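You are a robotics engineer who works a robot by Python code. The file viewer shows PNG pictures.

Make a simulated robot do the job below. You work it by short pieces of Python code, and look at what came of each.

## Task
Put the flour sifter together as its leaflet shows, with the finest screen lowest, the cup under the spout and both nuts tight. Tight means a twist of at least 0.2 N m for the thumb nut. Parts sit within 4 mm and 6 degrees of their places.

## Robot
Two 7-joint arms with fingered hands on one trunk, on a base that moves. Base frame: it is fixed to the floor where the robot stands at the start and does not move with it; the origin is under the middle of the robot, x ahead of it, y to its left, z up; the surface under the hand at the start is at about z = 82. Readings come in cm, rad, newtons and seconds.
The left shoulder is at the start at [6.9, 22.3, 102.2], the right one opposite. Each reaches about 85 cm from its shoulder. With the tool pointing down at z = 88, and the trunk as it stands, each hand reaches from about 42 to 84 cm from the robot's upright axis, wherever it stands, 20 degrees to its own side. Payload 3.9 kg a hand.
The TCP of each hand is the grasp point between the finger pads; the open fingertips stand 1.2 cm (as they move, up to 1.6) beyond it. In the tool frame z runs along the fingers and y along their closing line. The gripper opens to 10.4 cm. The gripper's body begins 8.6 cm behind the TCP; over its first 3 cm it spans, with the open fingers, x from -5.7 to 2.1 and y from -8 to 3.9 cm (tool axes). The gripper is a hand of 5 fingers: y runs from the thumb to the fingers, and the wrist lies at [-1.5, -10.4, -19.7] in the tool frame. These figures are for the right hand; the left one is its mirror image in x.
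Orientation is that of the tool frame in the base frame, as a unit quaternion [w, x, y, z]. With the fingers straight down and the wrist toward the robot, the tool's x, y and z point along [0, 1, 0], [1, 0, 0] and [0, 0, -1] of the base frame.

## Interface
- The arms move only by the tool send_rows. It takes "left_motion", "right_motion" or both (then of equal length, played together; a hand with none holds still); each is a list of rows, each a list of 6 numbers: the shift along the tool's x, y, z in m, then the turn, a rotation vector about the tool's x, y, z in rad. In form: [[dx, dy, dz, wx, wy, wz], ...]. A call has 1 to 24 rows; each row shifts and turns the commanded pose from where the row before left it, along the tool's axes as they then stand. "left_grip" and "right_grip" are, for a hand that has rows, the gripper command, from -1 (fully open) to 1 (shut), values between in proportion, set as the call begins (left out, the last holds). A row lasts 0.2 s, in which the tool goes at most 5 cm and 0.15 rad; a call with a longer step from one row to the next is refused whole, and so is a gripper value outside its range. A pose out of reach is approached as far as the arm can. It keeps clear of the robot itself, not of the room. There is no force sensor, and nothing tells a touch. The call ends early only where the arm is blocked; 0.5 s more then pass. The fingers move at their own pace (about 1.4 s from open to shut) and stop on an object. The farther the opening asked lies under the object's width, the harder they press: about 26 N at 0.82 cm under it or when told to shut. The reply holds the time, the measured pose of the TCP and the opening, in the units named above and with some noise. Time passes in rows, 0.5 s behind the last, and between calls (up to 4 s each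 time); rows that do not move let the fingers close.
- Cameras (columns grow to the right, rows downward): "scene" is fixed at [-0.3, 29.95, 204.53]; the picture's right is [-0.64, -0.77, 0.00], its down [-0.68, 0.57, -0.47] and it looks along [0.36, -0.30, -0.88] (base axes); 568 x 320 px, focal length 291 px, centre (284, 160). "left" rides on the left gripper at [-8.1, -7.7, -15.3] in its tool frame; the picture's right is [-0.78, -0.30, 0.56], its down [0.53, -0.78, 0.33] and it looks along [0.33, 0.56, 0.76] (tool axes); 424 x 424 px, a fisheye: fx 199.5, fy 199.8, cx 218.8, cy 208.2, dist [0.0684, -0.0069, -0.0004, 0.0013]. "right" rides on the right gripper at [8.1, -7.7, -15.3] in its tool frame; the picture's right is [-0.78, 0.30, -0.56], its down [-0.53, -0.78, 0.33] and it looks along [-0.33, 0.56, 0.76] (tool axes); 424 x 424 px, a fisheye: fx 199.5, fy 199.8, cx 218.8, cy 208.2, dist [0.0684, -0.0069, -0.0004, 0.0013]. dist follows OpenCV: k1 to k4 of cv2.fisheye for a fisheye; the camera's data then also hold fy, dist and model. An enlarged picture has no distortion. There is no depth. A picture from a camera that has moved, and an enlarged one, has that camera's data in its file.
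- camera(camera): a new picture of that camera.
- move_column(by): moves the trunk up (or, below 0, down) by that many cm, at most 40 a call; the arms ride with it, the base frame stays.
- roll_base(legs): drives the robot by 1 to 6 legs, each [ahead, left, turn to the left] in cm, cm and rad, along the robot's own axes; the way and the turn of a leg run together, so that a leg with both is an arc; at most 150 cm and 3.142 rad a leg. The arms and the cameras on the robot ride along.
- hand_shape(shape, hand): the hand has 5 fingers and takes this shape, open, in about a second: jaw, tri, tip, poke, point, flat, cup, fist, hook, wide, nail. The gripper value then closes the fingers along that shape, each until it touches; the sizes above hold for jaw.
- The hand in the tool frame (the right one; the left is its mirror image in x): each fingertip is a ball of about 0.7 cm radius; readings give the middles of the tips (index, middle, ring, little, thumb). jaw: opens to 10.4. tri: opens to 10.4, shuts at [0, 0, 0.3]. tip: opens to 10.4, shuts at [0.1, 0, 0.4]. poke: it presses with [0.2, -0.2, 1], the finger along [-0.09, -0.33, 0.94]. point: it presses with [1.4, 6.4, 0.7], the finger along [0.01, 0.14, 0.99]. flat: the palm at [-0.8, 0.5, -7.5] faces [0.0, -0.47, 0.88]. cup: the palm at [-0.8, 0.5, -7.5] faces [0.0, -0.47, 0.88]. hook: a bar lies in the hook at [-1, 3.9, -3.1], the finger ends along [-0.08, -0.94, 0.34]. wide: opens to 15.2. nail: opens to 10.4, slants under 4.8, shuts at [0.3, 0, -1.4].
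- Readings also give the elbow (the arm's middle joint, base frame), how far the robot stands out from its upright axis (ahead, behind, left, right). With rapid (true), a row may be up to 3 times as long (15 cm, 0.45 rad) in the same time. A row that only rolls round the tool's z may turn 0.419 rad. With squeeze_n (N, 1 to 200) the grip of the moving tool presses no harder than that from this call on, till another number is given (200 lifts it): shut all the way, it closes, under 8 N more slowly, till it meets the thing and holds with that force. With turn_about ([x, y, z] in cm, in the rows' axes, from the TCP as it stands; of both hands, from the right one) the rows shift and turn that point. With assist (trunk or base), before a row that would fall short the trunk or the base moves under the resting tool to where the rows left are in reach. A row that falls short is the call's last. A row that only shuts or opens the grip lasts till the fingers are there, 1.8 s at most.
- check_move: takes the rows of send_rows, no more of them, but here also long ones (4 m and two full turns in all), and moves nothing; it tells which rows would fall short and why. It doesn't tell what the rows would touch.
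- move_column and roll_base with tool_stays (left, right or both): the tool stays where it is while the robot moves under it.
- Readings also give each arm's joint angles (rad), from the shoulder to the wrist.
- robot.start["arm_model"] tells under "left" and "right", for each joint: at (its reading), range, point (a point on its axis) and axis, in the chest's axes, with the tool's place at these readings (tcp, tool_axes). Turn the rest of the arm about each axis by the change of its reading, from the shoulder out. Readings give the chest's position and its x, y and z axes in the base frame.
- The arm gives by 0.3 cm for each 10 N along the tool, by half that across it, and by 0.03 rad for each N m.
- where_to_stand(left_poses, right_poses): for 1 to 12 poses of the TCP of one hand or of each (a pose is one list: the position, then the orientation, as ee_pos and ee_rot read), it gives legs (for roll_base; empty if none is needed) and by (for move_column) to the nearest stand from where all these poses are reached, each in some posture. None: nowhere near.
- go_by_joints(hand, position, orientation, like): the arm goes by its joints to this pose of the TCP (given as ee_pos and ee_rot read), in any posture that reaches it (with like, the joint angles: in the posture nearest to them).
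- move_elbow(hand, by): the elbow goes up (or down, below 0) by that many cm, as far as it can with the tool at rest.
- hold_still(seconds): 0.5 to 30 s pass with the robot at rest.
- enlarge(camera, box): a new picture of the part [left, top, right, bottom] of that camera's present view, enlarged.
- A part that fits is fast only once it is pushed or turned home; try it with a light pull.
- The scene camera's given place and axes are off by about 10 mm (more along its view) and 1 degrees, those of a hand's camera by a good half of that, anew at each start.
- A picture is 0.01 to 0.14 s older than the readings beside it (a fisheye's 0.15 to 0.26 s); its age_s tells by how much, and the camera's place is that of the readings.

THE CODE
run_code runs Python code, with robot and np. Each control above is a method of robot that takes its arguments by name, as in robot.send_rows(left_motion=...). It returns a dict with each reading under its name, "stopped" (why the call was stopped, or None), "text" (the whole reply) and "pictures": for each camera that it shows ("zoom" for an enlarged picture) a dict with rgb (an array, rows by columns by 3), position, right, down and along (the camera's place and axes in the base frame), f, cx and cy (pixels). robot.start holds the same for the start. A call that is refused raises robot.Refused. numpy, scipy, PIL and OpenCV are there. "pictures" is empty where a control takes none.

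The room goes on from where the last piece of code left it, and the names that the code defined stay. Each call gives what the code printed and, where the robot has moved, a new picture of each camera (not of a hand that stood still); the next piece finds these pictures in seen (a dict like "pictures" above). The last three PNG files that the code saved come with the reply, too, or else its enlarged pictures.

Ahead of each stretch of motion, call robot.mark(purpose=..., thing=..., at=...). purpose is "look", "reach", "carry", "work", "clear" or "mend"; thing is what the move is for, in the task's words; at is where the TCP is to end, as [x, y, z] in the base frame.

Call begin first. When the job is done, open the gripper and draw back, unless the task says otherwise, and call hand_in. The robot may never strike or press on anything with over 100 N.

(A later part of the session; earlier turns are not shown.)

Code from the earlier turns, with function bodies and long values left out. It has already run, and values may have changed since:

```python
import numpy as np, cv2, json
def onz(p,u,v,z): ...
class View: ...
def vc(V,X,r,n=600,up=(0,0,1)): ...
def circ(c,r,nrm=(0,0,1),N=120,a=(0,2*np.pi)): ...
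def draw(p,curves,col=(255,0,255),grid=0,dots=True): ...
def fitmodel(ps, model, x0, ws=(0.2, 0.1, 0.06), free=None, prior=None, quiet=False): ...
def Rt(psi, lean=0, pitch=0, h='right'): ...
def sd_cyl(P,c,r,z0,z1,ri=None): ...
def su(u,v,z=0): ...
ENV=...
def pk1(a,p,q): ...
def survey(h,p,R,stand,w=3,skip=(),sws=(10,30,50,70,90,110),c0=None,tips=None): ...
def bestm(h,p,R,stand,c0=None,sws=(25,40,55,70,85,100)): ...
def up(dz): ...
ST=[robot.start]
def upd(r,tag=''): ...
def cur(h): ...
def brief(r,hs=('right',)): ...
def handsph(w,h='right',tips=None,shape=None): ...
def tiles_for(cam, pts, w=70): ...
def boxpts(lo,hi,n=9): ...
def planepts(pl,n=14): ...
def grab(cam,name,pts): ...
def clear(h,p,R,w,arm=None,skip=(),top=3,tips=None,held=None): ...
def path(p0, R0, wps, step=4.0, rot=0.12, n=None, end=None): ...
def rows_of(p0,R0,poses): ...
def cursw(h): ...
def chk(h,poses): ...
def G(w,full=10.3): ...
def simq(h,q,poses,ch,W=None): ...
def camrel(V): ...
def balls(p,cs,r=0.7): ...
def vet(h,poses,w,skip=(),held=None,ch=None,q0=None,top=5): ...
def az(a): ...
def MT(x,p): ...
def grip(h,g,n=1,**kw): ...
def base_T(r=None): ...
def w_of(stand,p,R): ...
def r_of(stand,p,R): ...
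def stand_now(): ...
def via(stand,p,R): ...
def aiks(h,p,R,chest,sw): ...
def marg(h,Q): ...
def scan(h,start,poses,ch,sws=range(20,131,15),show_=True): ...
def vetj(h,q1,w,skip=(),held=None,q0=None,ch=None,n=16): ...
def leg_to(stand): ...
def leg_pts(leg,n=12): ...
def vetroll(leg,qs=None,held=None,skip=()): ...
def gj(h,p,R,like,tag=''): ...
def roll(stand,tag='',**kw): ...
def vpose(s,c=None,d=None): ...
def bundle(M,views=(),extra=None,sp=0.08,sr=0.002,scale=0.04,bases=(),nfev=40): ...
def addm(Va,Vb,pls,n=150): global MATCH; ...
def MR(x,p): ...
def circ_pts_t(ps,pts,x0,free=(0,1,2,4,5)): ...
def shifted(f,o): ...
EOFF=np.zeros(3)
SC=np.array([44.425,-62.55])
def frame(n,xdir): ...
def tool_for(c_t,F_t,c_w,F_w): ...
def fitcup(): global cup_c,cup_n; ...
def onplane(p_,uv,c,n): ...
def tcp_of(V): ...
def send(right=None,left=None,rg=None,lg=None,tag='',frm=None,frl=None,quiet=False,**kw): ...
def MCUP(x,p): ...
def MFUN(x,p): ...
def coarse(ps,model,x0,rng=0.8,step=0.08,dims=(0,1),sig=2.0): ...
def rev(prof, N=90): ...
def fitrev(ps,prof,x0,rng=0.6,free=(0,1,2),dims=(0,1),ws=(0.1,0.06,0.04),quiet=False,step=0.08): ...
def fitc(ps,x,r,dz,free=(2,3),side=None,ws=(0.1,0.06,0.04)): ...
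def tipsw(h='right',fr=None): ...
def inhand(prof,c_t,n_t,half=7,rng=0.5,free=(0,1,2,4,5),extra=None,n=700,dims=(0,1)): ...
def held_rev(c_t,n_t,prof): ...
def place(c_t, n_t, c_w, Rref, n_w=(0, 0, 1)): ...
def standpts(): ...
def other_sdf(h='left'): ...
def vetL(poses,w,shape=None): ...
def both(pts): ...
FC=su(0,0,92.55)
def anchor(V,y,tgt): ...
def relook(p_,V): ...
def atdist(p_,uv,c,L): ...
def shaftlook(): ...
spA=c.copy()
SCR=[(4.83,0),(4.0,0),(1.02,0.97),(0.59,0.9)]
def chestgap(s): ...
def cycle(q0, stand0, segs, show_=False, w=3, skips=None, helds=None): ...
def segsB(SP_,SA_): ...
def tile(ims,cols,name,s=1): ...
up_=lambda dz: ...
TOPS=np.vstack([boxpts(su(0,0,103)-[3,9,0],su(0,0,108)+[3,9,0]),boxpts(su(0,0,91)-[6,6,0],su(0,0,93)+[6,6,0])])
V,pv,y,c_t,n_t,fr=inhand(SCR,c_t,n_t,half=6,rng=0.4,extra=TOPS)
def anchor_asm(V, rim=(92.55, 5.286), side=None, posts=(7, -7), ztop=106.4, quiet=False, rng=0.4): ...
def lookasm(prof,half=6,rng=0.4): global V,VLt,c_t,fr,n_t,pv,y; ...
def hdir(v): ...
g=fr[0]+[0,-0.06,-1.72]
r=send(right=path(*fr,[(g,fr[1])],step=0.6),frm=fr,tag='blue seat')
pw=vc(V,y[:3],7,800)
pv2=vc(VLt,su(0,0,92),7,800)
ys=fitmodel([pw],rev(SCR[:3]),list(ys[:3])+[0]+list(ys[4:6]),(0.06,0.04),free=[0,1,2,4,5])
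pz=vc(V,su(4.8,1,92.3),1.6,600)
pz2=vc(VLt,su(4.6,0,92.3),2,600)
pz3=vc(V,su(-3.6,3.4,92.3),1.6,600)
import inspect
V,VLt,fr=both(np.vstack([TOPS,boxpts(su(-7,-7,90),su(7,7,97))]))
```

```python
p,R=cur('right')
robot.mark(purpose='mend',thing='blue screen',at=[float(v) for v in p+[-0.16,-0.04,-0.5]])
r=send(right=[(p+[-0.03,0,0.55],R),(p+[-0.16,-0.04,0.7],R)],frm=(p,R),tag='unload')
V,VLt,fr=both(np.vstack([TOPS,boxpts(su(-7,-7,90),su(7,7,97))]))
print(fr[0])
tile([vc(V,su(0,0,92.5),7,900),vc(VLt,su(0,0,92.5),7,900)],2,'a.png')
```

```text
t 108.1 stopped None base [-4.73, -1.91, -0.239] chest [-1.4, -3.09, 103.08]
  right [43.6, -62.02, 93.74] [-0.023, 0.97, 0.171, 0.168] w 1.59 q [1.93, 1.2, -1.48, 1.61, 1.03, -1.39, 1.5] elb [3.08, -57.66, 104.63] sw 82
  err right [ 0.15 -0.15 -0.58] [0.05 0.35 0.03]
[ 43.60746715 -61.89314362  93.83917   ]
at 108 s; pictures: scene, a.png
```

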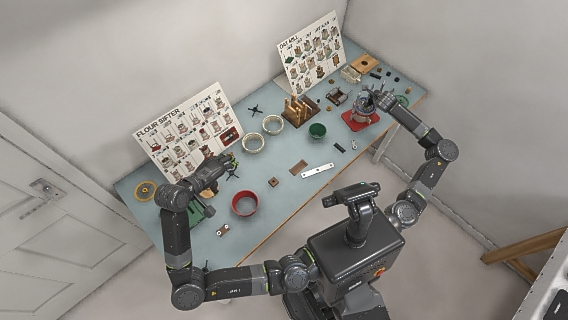

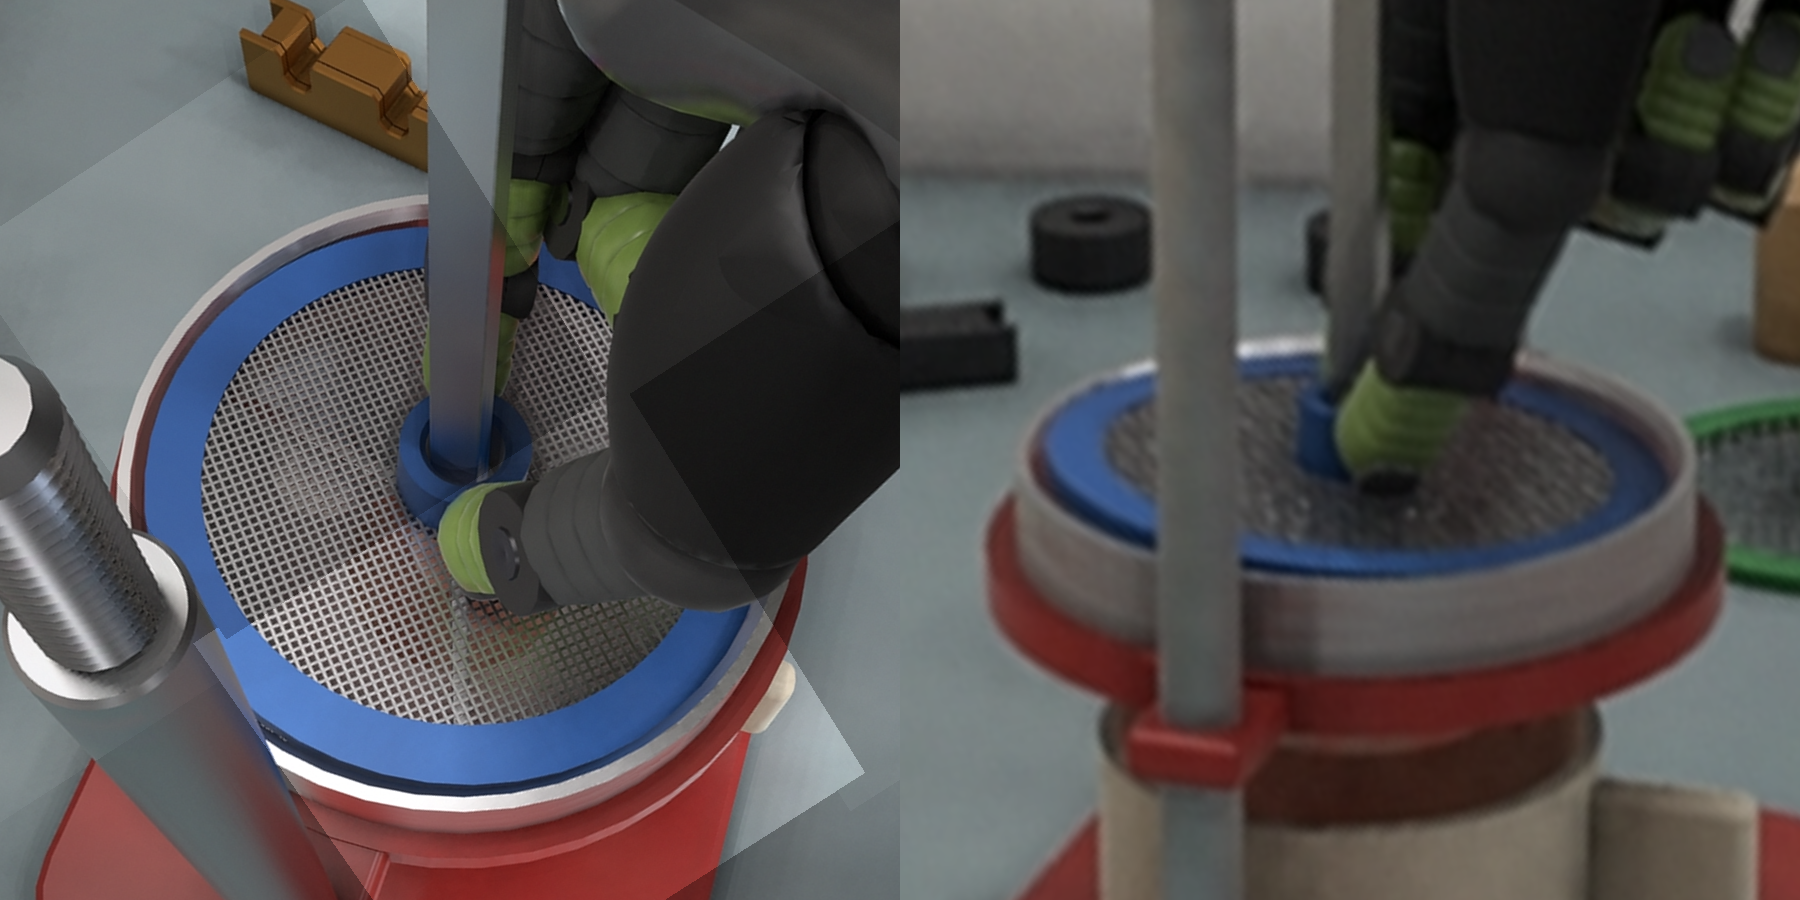

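```python
i1=anchor_asm(V); i2=anchor_asm(VLt,posts=(),rng=0.6)
pv=vc(V,su(0,0,92.5),6,800); pl_=vc(VLt,su(0,0,92.5),6,800)
y=fitrev([pv,pl_],[(4.83,0,'far',1.6),(4.0,0)],[SC[0],SC[1],92.35],rng=0.3,free=(0,1,2,4,5),dims=(0,1,2))
print(np.round(y[:2]-SC,2))
m=rev([(4.83,0),(4.0,0),(1.02,0.97)])
tile([draw(p_,[a for a,b in m(y,p_)]+[circ(su(0,0,92.55),5.286)]) for p_ in (pv,pl_)],2,'a.png')
```

```text
fit [-0.238  0.182 -0.028] med 0.014 inl 0.69
fit [-0.325  0.092  0.027] med 0.017 inl 0.67
fit [ 4.4585e+01 -6.2631e+01  9.2001e+01  0.0000e+00 -1.6000e-02 -0.0000e+00] med 0.018 inl 0.62
[ 0.16 -0.08]
at 108 s; pictures: a.png
```

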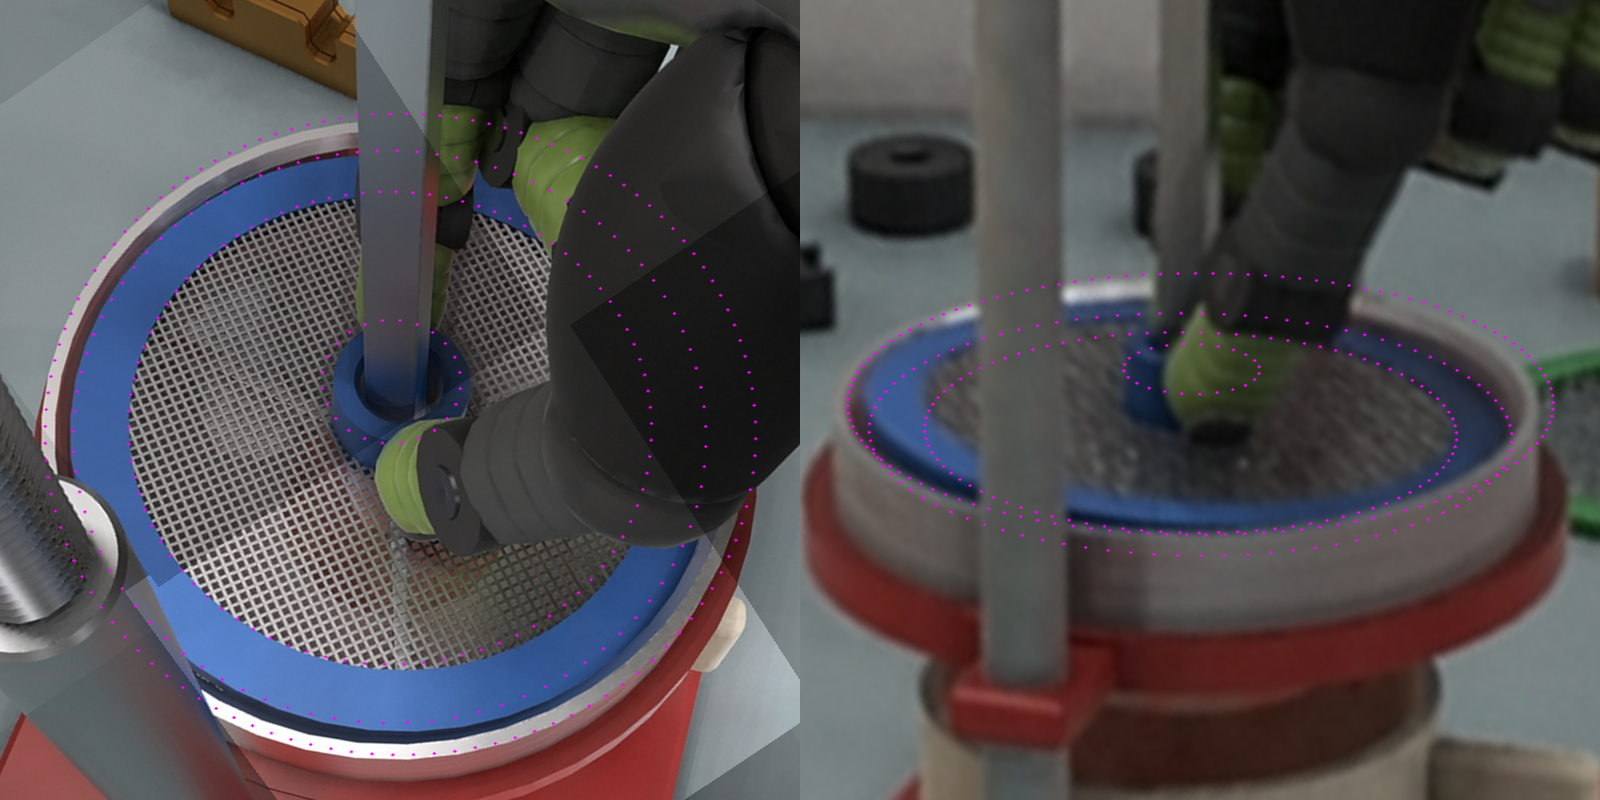

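```python
p,R=cur('right')
r=send(right=[(p+[0,0,-0.3],R),(p+[0,0,-0.55],R)],frm=(p,R),tag='seat')
V,VLt,fr=both(np.vstack([TOPS,boxpts(su(-7,-7,90),su(7,7,97))]))
print(fr[0])
tile([vc(V,su(0,0,92.5),7,900),vc(VLt,su(0,0,92.5),7,900)],2,'a.png')
```

```text
t 109.0 stopped None base [-4.73, -1.91, -0.239] chest [-1.38, -3.08, 103.08]
  right [43.74, -61.97, 93.2] [-0.023, 0.97, 0.172, 0.168] w 1.59 q [1.92, 1.21, -1.48, 1.61, 1.03, -1.38, 1.5] elb [3.01, -57.63, 104.55] sw 83
  err right [0.14 0.05 0.01] [-0.02 -0.    0.11]
[ 43.76530763 -61.99258942  93.25476017]
at 109 s; pictures: scene, right, a.png
```

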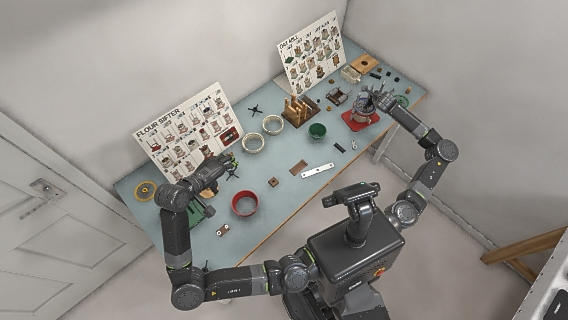

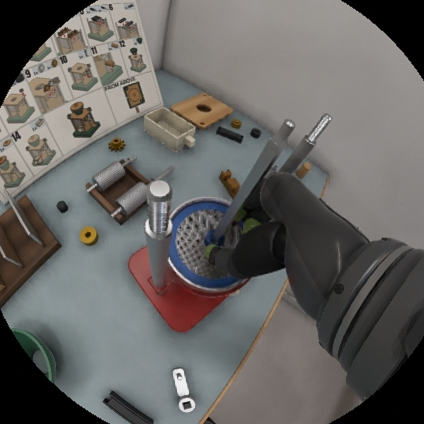

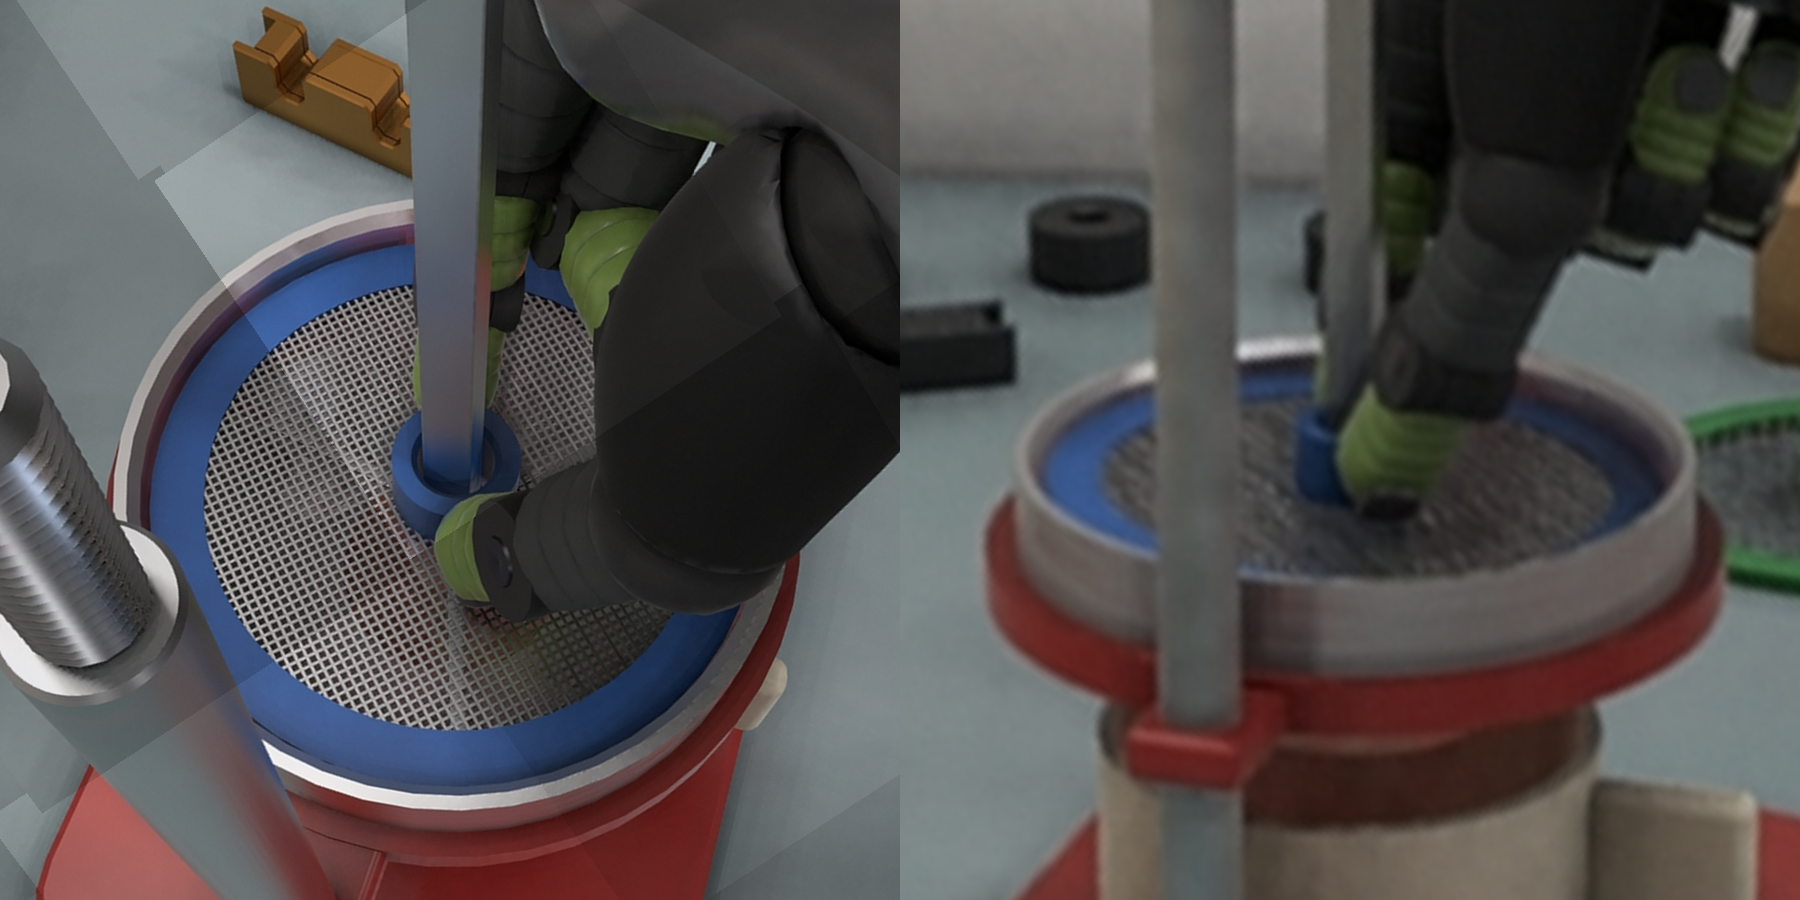

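```python
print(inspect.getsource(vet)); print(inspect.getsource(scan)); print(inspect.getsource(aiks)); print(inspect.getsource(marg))
print(EOFF, spA, stand_now())
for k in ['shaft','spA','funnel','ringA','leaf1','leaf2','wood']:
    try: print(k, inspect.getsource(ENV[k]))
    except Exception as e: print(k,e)
p,R=cur('right')
ps=path(p,R,[(p+[-0.6,0,3],R),(p+[-2,0,17],R),(p+[-3,1,20],R)])
q=vet('right',ps,4.0)
```

```text
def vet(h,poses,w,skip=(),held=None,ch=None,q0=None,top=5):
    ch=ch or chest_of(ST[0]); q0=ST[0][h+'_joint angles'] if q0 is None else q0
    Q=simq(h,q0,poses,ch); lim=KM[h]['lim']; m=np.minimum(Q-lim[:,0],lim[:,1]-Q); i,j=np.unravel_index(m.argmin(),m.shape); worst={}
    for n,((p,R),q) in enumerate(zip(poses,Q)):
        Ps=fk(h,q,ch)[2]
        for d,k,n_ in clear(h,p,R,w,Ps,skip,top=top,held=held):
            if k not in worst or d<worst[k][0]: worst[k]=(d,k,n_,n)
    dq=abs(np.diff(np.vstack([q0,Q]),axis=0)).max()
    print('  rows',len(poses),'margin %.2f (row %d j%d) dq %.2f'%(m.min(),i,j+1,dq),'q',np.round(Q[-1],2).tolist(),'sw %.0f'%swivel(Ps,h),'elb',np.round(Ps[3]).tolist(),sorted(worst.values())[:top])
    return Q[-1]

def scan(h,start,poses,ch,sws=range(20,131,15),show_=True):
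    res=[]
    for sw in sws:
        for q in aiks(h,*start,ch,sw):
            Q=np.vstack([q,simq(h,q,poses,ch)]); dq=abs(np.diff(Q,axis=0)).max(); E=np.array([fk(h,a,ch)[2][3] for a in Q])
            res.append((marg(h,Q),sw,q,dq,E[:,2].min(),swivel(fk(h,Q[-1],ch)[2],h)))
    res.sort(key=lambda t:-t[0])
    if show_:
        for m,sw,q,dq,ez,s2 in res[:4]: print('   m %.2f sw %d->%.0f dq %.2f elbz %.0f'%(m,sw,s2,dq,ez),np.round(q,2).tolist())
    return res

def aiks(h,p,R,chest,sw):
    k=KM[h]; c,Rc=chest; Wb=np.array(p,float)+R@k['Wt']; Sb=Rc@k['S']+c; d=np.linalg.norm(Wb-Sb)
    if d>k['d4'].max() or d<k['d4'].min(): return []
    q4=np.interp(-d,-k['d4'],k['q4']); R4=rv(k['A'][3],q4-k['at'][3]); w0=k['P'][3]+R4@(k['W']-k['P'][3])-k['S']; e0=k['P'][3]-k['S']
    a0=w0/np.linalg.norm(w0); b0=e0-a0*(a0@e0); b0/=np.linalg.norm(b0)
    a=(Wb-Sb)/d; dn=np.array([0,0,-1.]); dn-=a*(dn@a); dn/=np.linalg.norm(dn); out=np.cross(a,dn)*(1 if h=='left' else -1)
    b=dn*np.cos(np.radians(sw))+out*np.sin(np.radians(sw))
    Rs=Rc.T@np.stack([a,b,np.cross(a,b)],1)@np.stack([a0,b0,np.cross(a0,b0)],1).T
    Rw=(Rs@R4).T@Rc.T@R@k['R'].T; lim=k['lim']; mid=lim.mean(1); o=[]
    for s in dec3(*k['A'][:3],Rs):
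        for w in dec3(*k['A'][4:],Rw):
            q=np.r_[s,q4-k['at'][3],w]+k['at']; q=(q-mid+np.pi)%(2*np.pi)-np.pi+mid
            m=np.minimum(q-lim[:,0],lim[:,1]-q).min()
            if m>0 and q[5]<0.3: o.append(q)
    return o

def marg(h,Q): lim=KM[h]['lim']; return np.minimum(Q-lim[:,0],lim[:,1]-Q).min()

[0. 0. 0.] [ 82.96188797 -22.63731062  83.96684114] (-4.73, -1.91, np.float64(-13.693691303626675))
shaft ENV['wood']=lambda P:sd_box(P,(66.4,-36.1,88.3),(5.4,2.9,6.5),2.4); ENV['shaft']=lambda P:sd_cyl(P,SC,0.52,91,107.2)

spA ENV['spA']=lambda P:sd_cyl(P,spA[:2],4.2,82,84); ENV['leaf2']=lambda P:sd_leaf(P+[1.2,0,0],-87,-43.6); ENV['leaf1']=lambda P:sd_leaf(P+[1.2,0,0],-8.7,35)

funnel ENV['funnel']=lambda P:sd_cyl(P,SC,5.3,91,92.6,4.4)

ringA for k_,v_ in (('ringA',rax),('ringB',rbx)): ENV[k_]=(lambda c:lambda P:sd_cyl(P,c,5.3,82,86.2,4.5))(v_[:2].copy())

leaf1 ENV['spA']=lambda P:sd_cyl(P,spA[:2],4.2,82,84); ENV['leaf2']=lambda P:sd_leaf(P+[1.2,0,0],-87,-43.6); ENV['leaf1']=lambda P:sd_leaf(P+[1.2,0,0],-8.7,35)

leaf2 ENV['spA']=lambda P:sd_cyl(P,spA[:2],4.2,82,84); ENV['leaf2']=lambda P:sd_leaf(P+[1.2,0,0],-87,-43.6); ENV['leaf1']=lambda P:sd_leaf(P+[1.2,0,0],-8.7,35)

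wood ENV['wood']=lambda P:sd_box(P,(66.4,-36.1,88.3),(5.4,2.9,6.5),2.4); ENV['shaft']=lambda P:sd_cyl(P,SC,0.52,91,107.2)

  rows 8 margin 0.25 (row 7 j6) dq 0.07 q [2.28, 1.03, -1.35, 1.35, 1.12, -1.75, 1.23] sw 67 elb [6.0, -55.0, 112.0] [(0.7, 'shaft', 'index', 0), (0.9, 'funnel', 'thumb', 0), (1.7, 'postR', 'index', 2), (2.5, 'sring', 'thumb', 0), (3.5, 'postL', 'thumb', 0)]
at 109 s; pictures: none, as the robot has not moved
```

```python
p,R=cur('right'); q0=np.array(ST[0]['right_joint angles']); S0_=stand_now()
exitw=[(p+[-0.6,0,3],R),(p+[-2,0,15.5],R),(p+[-3,2,19],R)]
def spcycle(sp,baz,stand,psi,psi_pl,Spl=(-5,-2,-14),show_=False,first=None,q0=q0,S0=S0_,pitch=2):
    Rg=Rt(psi,18.5,pitch); g=np.array([sp[0],sp[1],83.55]); Rpl=Rt(psi_pl,18.5,2)
    segs=[('move',first or exitw),('roll',stand),('move',[(g+[-3,1,14],Rt(psi,18.5,12)),(g+[0,0,5],Rg),(g,Rg)]),
          ('for',(Spl,[(g+[0,0,4],Rg),(g+[-5,1,16],Rt(psi,18.5,12)),(su(-2,0,112),Rpl)],2)),('roll',Spl),('move',[(su(0,0,110),Rpl),(su(0,0,93.3),Rpl)])]
    return cycle(q0,S0,segs,show_=show_,w=3,skips={2:('spA',),3:('spA',),5:('shaft',)})
res=[]
for psi in (-110,-20):
  for sx in (0,4,7,10):
    for sy in (0,8,16,24,32):
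      for hd in (-14,0,8,16,26):
        if chestgap((sx,sy,hd))<2: continue
        m,info=spcycle(spA,32.8,(sx,sy,hd),psi,-63.5)
        res.append((round(m,2),psi,(sx,sy,hd),info))
res.sort(key=lambda t:-t[0])
for t in res[:12]: print(t)
print([t for t in res if t[1]==-20][:5])
```

```text
(np.float64(0.25), -20, (0, 0, 8), [np.float64(0.25), np.float64(0.27), np.float64(0.36), np.float64(0.39)])
(np.float64(0.25), -20, (0, 0, 16), [np.float64(0.25), np.float64(0.29), np.float64(0.36), np.float64(0.39)])
(np.float64(0.25), -20, (0, 0, 26), [np.float64(0.25), np.float64(0.28), np.float64(0.36), np.float64(0.39)])
(np.float64(0.25), -20, (0, 8, 8), [np.float64(0.25), np.float64(0.29), np.float64(0.36), np.float64(0.39)])
(np.float64(0.25), -20, (0, 8, 16), [np.float64(0.25), np.float64(0.3), np.float64(0.36), np.float64(0.39)])
(np.float64(0.25), -20, (0, 8, 26), [np.float64(0.25), np.float64(0.28), np.float64(0.36), np.float64(0.39)])
(np.float64(0.25), -20, (0, 16, 16), [np.float64(0.25), np.float64(0.3), np.float64(0.35), np.float64(0.39)])
(np.float64(0.25), -20, (0, 16, 26), [np.float64(0.25), np.float64(0.27), np.float64(0.36), np.float64(0.39)])
(np.float64(0.25), -20, (4, 0, 0), [np.float64(0.25), np.float64(0.26), np.float64(0.36), np.float64(0.39)])
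(np.float64(0.25), -20, (4, 0, 8), [np.float64(0.25), np.float64(0.27), np.float64(0.36), np.float64(0.39)])
(np.float64(0.25), -20, (4, 0, 16), [np.float64(0.25), np.float64(0.28), np.float64(0.36), np.float64(0.39)])
(np.float64(0.25), -20, (4, 0, 26), [np.float64(0.25), np.float64(0.28), np.float64(0.36), np.float64(0.39)])
[(np.float64(0.25), -20, (0, 0, 8), [np.float64(0.25), np.float64(0.27), np.float64(0.36), np.float64(0.39)]), (np.float64(0.25), -20, (0, 0, 16), [np.float64(0.25), np.float64(0.29), np.float64(0.36), np.float64(0.39)]), (np.float64(0.25), -20, (0, 0, 26), [np.float64(0.25), np.float64(0.28), np.float64(0.36), np.float64(0.39)]), (np.float64(0.25), -20, (0, 8, 8), [np.float64(0.25), np.float64(0.29), np.float64(0.36), np.float64(0.39)]), (np.float64(0.25), -20, (0, 8, 16), [np.float64(0.25), np.float64(0.3), np.float64(0.36), np.float64(0.39)])]
at 109 s; pictures: none, as the robot has not moved
```

```python
print([t for t in res if t[1]==-110][:6])
near=sorted([t for t in res if t[0]>=0.24],key=lambda t:np.hypot(t[2][0]+5,t[2][1]+2)+0.5*abs(t[2][2]+14))
for t in near[:8]: print(t[:3],np.round(t[3],2))
for stand,psi in (((0,0,8),-20),((4,0,0),-20),((7,24,16),-110)):
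    print(stand,psi); spcycle(spA,32.8,stand,psi,-63.5,show_=True)
```

```text
[(np.float64(0.03), -110, (4, 24, 26), [np.float64(0.25), np.float64(0.08), np.float64(0.03), np.float64(0.39)]), (np.float64(-0.02), -110, (4, 16, 16), [np.float64(0.25), np.float64(-0.01), np.float64(-0.02), np.float64(0.39)]), (np.float64(-0.05), -110, (7, 16, 8), [np.float64(0.25), np.float64(0.01), np.float64(-0.05), np.float64(0.39)]), (np.float64(-0.06), -110, (10, 16, 0), [np.float64(0.25), np.float64(-0.0), np.float64(-0.06), np.float64(0.39)]), (np.float64(-0.11), -110, (4, 8, 16), [np.float64(0.25), np.float64(-0.06), np.float64(-0.11), np.float64(0.39)]), (np.float64(-0.11), -110, (4, 16, 26), [np.float64(0.25), np.float64(-0.04), np.float64(-0.11), np.float64(0.39)])]
(np.float64(0.25), -20, (7, 0, -14)) [0.25 0.25 0.32 0.39]
(np.float64(0.25), -20, (4, 0, 0)) [0.25 0.26 0.36 0.39]
(np.float64(0.25), -20, (0, 0, 8)) [0.25 0.27 0.36 0.39]
(np.float64(0.25), -20, (7, 0, 0)) [0.25 0.26 0.36 0.39]
(np.float64(0.25), -20, (4, 0, 8)) [0.25 0.27 0.36 0.39]
(np.float64(0.25), -20, (0, 0, 16)) [0.25 0.29 0.36 0.39]
(np.float64(0.25), -20, (4, 8, 0)) [0.25 0.27 0.36 0.39]
(np.float64(0.25), -20, (10, 0, 0)) [0.25 0.26 0.36 0.39]
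(0, 0, 8) -20
  rows 7 margin 0.25 (row 6 j6) dq 0.08 q [2.26, 1.05, -1.35, 1.41, 1.13, -1.76, 1.28] sw 68 elb [6.0, -56.0, 111.0] [(0.1, 'shaft', 'index', 0), (1.4, 'funnel', 'thumb', 0), (2.0, 'postR', 'index', 1), (3.0, 'sring', 'thumb', 0), (3.7, 'postL', 'thumb', 0)]
  rows 13 margin 0.27 (row 0 j6) dq 0.16 q [1.7, 0.6, -1.41, 0.79, 1.19, -0.9, 0.88] sw 83 elb [41.0, -34.0, 101.0] [(0.4, 'table', 'thumb', 12), (3.1, 'wood', 'fore', 12), (4.0, 'ringA', 'thumb', 12), (6.2, 'gfun', 'elbow', 12), (7.4, 'wallB', 'index', 10)]
  rows 13 margin 0.36 (row 12 j6) dq 0.15 q [2.24, 1.01, -1.36, 1.27, 1.14, -1.65, 1.11] sw 68 elb [31.0, -45.0, 111.0] [(1.7, 'table', 'thumb', 0), (3.8, 'wood', 'fore', 0), (4.5, 'ringA', 'thumb', 0), (6.7, 'gfun', 'elbow', 0), (7.4, 'wallB', 'index', 0)]
  rows 7 margin 0.39 (row 0 j6) dq 0.08 q [1.9, 1.19, -1.47, 1.55, 1.06, -1.3, 1.36] sw 82 elb [3.0, -58.0, 104.0] [(1.1, 'postR', 'ring', 3), (1.4, 'funnel', 'thumb', 6), (2.6, 'sring', 'thumb', 6), (3.0, 'postL', 'cam', 6), (4.5, 'cup', 'thumb', 6)]
(4, 0, 0) -20
  rows 7 margin 0.25 (row 6 j6) dq 0.08 q [2.26, 1.05, -1.35, 1.41, 1.13, -1.76, 1.28] sw 68 elb [6.0, -56.0, 111.0] [(0.1, 'shaft', 'index', 0), (1.4, 'funnel', 'thumb', 0), (2.0, 'postR', 'index', 1), (3.0, 'sring', 'thumb', 0), (3.7, 'postL', 'thumb', 0)]
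  rows 15 margin 0.26 (row 0 j6) dq 0.14 q [1.7, 0.49, -1.43, 0.89, 1.14, -0.93, 0.96] sw 83 elb [41.0, -36.0, 101.0] [(0.4, 'table', 'thumb', 14), (2.5, 'wood', 'fore', 14), (4.0, 'ringA', 'thumb', 14), (5.8, 'gfun', 'elbow', 14), (7.4, 'wallB', 'index', 12)]
  rows 16 margin 0.36 (row 15 j6) dq 0.13 q [2.24, 1.01, -1.36, 1.27, 1.14, -1.65, 1.11] sw 68 elb [28.0, -49.0, 111.0] [(1.6, 'table', 'thumb', 0), (3.3, 'wood', 'fore', 0), (4.5, 'ringA', 'thumb', 0), (6.3, 'gfun', 'elbow', 0), (7.4, 'wallB', 'index', 0)]
  rows 7 margin 0.39 (row 0 j6) dq 0.08 q [1.9, 1.19, -1.47, 1.55, 1.06, -1.3, 1.36] sw 82 elb [3.0, -58.0, 104.0] [(1.1, 'postR', 'ring', 3), (1.4, 'funnel', 'thumb', 6), (2.6, 'sring', 'thumb', 6), (3.0, 'postL', 'cam', 6), (4.5, 'cup', 'thumb', 6)]
(7, 24, 16) -110
  rows 7 margin 0.25 (row 6 j6) dq 0.08 q [2.26, 1.05, -1.35, 1.41, 1.13, -1.76, 1.28] sw 68 elb [6.0, -56.0, 111.0] [(0.1, 'shaft', 'index', 0), (1.4, 'funnel', 'thumb', 0), (2.0, 'postR', 'index', 1), (3.0, 'sring', 'thumb', 0), (3.7, 'postL', 'thumb', 0)]
  rows 17 margin 0.06 (row 9 j6) dq 0.15 q [1.74, 0.82, -1.52, 0.64, 0.79, -1.62, 2.12] sw 88 elb [49.0, -11.0, 102.0] [(-1.1, 'leaf1', 'wrist', 16), (0.4, 'table', 'thumb', 16), (1.7, 'ringA', 'little', 16), (3.0, 'wallB', 'cam', 14), (8.1, 'rack', 'little', 16)]
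  rows 18 margin 0.00 (row 4 j6) dq 0.14 q [2.24, 1.01, -1.36, 1.27, 1.14, -1.65, 1.11] sw 68 elb [44.0, -16.0, 111.0] [(-0.4, 'leaf1', 'wrist', 0), (1.8, 'table', 'thumb', 0), (2.3, 'ringA', 'little', 0), (3.0, 'wallB', 'cam', 0), (8.6, 'rack', 'little', 0)]
  rows 7 margin 0.39 (row 0 j6) dq 0.08 q [1.9, 1.19, -1.47, 1.55, 1.06, -1.3, 1.36] sw 82 elb [3.0, -58.0, 104.0] [(1.1, 'postR', 'ring', 3), (1.4, 'funnel', 'thumb', 6), (2.6, 'sring', 'thumb', 6), (3.0, 'postL', 'cam', 6), (4.5, 'cup', 'thumb', 6)]
at 109 s; pictures: none, as the robot has not moved
```

```python
for stand in ((0,8,8),(1,6,10),(2,10,6)):
    print(stand,chestgap(stand)); spcycle(spA,32.8,stand,-23,-66.5,show_=True)
p,R=cur('right')
robot.mark(purpose='clear',thing='blue screen',at=[float(v) for v in p+[-3,2,19]])
grip('right',0.27)
V,VLt,fr=both(np.vstack([TOPS,boxpts(su(-7,-7,90),su(7,7,97))]))
tile([vc(V,su(0,0,92.5),7,900),vc(VLt,su(0,0,92.5),7,900)],2,'a.png')
```

```text
(0, 8, 8) 11.463408600031968
  rows 7 margin 0.25 (row 6 j6) dq 0.08 q [2.26, 1.05, -1.35, 1.41, 1.13, -1.76, 1.28] sw 68 elb [6.0, -56.0, 111.0] [(0.1, 'shaft', 'index', 0), (1.4, 'funnel', 'thumb', 0), (2.0, 'postR', 'index', 1), (3.0, 'sring', 'thumb', 0), (3.7, 'postL', 'thumb', 0)]
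  rows 12 margin 0.29 (row 0 j6) dq 0.18 q [1.69, 0.68, -1.39, 0.7, 1.27, -0.88, 0.73] sw 82 elb [40.0, -28.0, 101.0] [(0.4, 'table', 'thumb', 11), (4.0, 'ringA', 'thumb', 11), (4.4, 'wood', 'wrist', 11), (7.5, 'wallB', 'index', 9), (7.8, 'gfun', 'fore', 11)]
  rows 11 margin 0.34 (row 10 j6) dq 0.18 q [2.25, 1.0, -1.37, 1.28, 1.12, -1.67, 1.16] sw 69 elb [31.0, -37.0, 112.0] [(1.8, 'table', 'thumb', 0), (4.5, 'wood', 'palm', 0), (4.6, 'ringA', 'thumb', 0), (7.5, 'wallB', 'index', 0), (8.4, 'gfun', 'elbow', 0)]
  rows 7 margin 0.37 (row 0 j6) dq 0.08 q [1.91, 1.18, -1.47, 1.55, 1.03, -1.33, 1.42] sw 83 elb [4.0, -58.0, 105.0] [(1.3, 'postR', 'ring', 3), (1.4, 'funnel', 'thumb', 6), (2.6, 'sring', 'thumb', 6), (2.9, 'postL', 'cam', 6), (4.5, 'cup', 'thumb', 6)]
(1, 6, 10) 10.017619068199615
  rows 7 margin 0.25 (row 6 j6) dq 0.08 q [2.26, 1.05, -1.35, 1.41, 1.13, -1.76, 1.28] sw 68 elb [6.0, -56.0, 111.0] [(0.1, 'shaft', 'index', 0), (1.4, 'funnel', 'thumb', 0), (2.0, 'postR', 'index', 1), (3.0, 'sring', 'thumb', 0), (3.7, 'postL', 'thumb', 0)]
  rows 12 margin 0.28 (row 0 j6) dq 0.14 q [1.69, 0.78, -1.43, 0.89, 1.21, -0.9, 0.89] sw 84 elb [40.0, -32.0, 101.0] [(0.4, 'table', 'thumb', 11), (3.9, 'wood', 'fore', 11), (4.0, 'ringA', 'thumb', 11), (6.7, 'gfun', 'elbow', 11), (7.5, 'wallB', 'index', 9)]
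  rows 11 margin 0.34 (row 10 j6) dq 0.14 q [2.25, 1.0, -1.37, 1.28, 1.11, -1.67, 1.16] sw 69 elb [34.0, -38.0, 112.0] [(1.8, 'table', 'thumb', 0), (4.5, 'wood', 'palm', 0), (4.6, 'ringA', 'thumb', 0), (7.2, 'gfun', 'elbow', 0), (7.5, 'wallB', 'index', 0)]
  rows 7 margin 0.37 (row 0 j6) dq 0.08 q [1.91, 1.18, -1.47, 1.55, 1.03, -1.33, 1.42] sw 83 elb [4.0, -58.0, 105.0] [(1.3, 'postR', 'ring', 3), (1.4, 'funnel', 'thumb', 6), (2.6, 'sring', 'thumb', 6), (2.9, 'postL', 'cam', 6), (4.5, 'cup', 'thumb', 6)]
(2, 10, 6) 9.929423395360114
  rows 7 margin 0.25 (row 6 j6) dq 0.08 q [2.26, 1.05, -1.35, 1.41, 1.13, -1.76, 1.28] sw 68 elb [6.0, -56.0, 111.0] [(0.1, 'shaft', 'index', 0), (1.4, 'funnel', 'thumb', 0), (2.0, 'postR', 'index', 1), (3.0, 'sring', 'thumb', 0), (3.7, 'postL', 'thumb', 0)]
  rows 12 margin 0.29 (row 0 j6) dq 0.17 q [1.69, 0.72, -1.4, 0.79, 1.27, -0.88, 0.75] sw 83 elb [40.0, -29.0, 101.0] [(0.4, 'table', 'thumb', 11), (4.0, 'ringA', 'thumb', 11), (4.4, 'wood', 'wrist', 11), (7.5, 'wallB', 'index', 9), (7.6, 'gfun', 'elbow', 11)]
  rows 11 margin 0.34 (row 10 j6) dq 0.16 q [2.25, 1.0, -1.37, 1.28, 1.12, -1.67, 1.16] sw 69 elb [31.0, -36.0, 112.0] [(1.8, 'table', 'thumb', 0), (4.5, 'wood', 'palm', 0), (4.6, 'ringA', 'thumb', 0), (7.5, 'wallB', 'index', 0), (8.1, 'gfun', 'elbow', 0)]
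  rows 7 margin 0.37 (row 0 j6) dq 0.08 q [1.91, 1.18, -1.47, 1.55, 1.03, -1.33, 1.42] sw 83 elb [4.0, -58.0, 105.0] [(1.3, 'postR', 'ring', 3), (1.4, 'funnel', 'thumb', 6), (2.6, 'sring', 'thumb', 6), (2.9, 'postL', 'cam', 6), (4.5, 'cup', 'thumb', 6)]
grip t 110.8 None w 4.07 [[0.05, 2.69, 0.43], [-0.83, -0.4, -4.68], [-2.53, -0.83, -5.58], [-3.63, -0.93, -6.31], [0.03, -2.98, 0.28]]
at 111 s; pictures: scene, right, a.png
```

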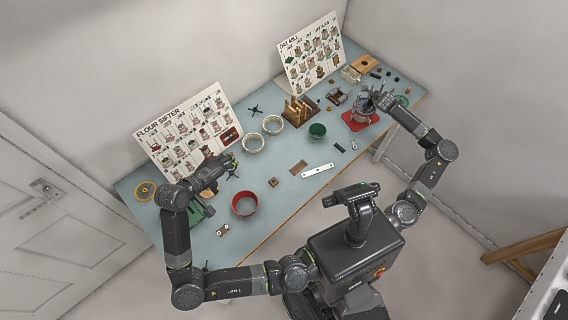

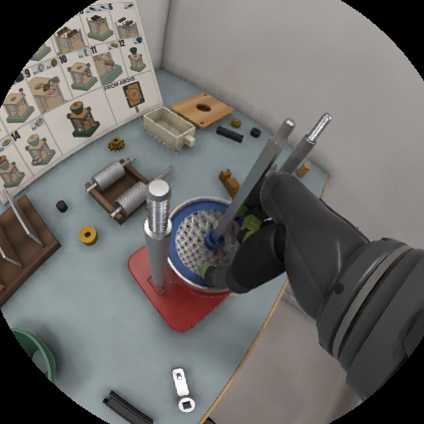

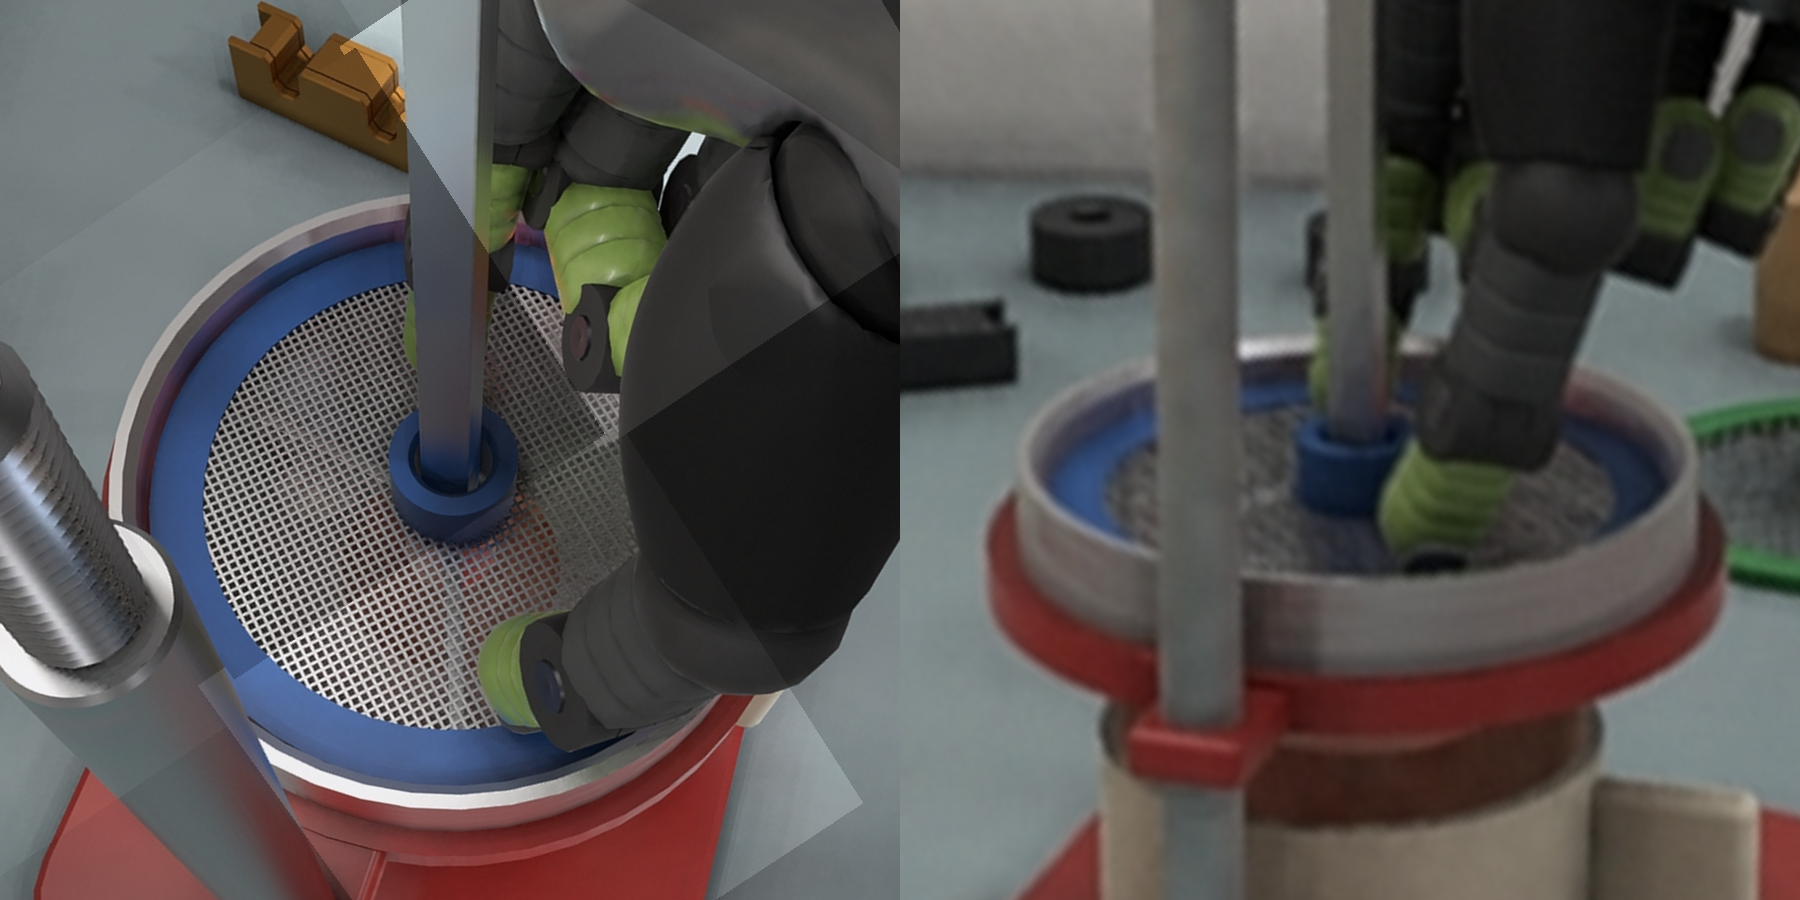

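```python
p,R=cur('right')
ps=path(p,R,[(p+[-0.6,0,3],R),(p+[-2,0,15.5],R),(p+[-2,3,19.5],Rt(-64,18.5,4))])
q=vet('right',ps,4.0); vetL(ps,4.0)
r=send(right=ps,frm=(p,R),tag='exit')
ENV['funnel']=lambda P:sd_cyl(P,SC,5.3,91,92.6,4.8)
S_sp=(0,8,8)
vetroll(leg_to(S_sp))
V=grab('right','r_top',np.vstack([TOPS,boxpts(su(-7,-7,90),su(7,7,93))]))
tile([vc(V,su(0,0,92.5),7,800),vc(V,su(0,0,106.5),1.5,800)],2,'a.png')
```

```text
rows 8 margin 0.29 (row 7 j6) dq 0.07 q [2.26, 1.04, -1.35, 1.43, 1.12, -1.72, 1.22] sw 69 elb [6.0, -56.0, 111.0] [(0.5, 'shaft', 'index', 0), (0.8, 'funnel', 'thumb', 0), (1.8, 'postR', 'index', 2), (2.4, 'sring', 'thumb', 0), (3.4, 'postL', 'thumb', 0)]
  to left hand 58.5 at row 7
t 113.0 stopped None base [-4.73, -1.91, -0.239] chest [-1.56, -3.02, 103.36]
  right [41.75, -59.04, 112.69] [-0.002, 0.962, 0.215, 0.168] w 3.84 q [2.23, 1.04, -1.31, 1.44, 1.1, -1.73, 1.23] elb [6.49, -55.98, 110.8] sw 67
  err right [ 0.07 -0.2   0.03] [ 0.06 -0.43 -0.16]
  roll [4.26, 10.19, 0.38] chest gap 11.5 [(5.1, 'shaft', 'right', 'index', 0), (5.8, 'postL', 'right', 'index', 2), (9.5, 'postR', 'right', 'index', 0), (17.1, 'wood', 'right', 'thumb', 12)]
at 113 s; pictures: scene, right, a.png
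```

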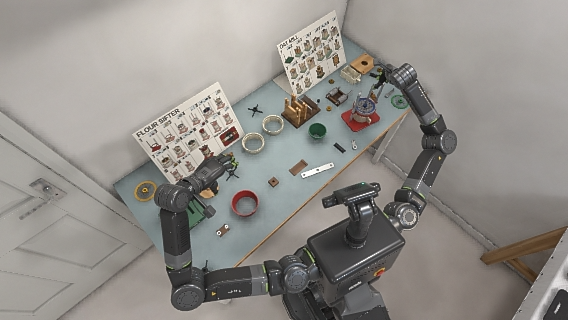

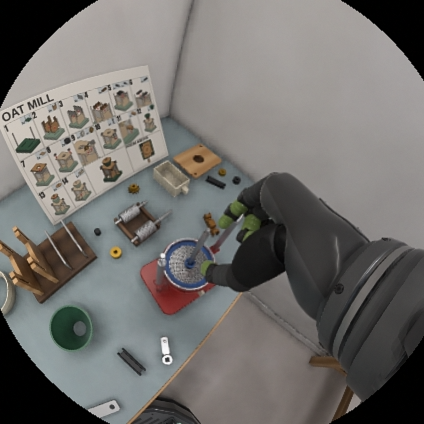

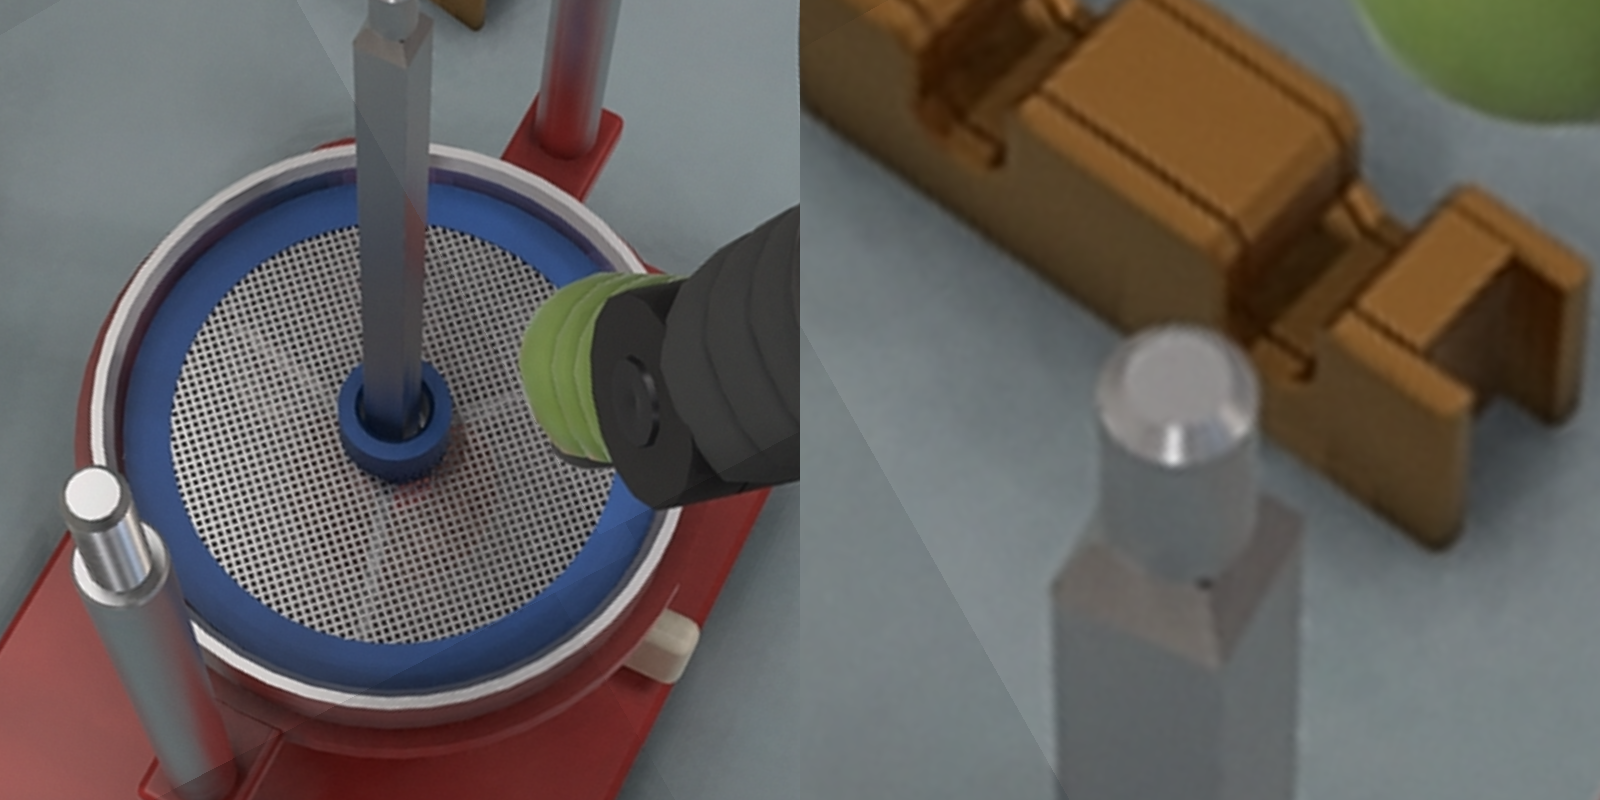

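```python
pz=vc(V,su(0,0,106.5),1.5,800)
cs=np.array([onz(pz,u,v,105.9) for u,v in ((254,588),(418,664),(504,518))]); print(np.round(cs,2))
for a,b in ((0,1),(1,2),(0,2)): d=cs[b]-cs[a]; print(np.round(np.linalg.norm(d),3),np.round(np.degrees(np.arctan2(d[1],d[0])),1))
print('centre',np.round((cs[0]+cs[2])/2,2),'tip',np.round(onz(pz,378,375,107.19),2))
Rg=Rt(-23,18.5,2); g=np.array([spA[0],spA[1],83.55])
robot.mark(purpose='reach',thing='first sweeper',at=[float(v) for v in g])
roll(S_sp)
p,R=cur('right')
ps=path(p,R,[(g+[-6,0,15],Rt(-28,18.5,6)),(g+[0,0,4],Rg)])
q=vet('right',ps,4.0,skip=('spA',))
```

```text
[[ 44.81 -61.93 105.9 ]
 [ 44.12 -61.81 105.9 ]
 [ 44.   -62.51 105.9 ]]
0.702 169.8
0.715 -99.7
0.997 -144.4
centre [ 44.4  -62.22 105.9 ] tip [ 44.41 -62.23 107.19]
t 115.0 stopped None base [0.18, 8.03, 0.149] chest [3.17, 8.17, 103.29]
  stand [0.18 8.03 8.54] right [63.92, -27.74, 112.67] w 3.84
  rows 11 margin 0.31 (row 0 j6) dq 0.14 q [1.75, 0.65, -1.33, 0.65, 1.25, -0.95, 0.68] sw 78 elb [40.0, -27.0, 102.0] [(4.4, 'table', 'thumb', 10), (5.3, 'wood', 'palm', 10), (5.8, 'ringA', 'thumb', 10), (7.3, 'wallB', 'index', 10), (9.6, 'gfun', 'elbow', 10)]
at 115 s; pictures: scene, right, left
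```

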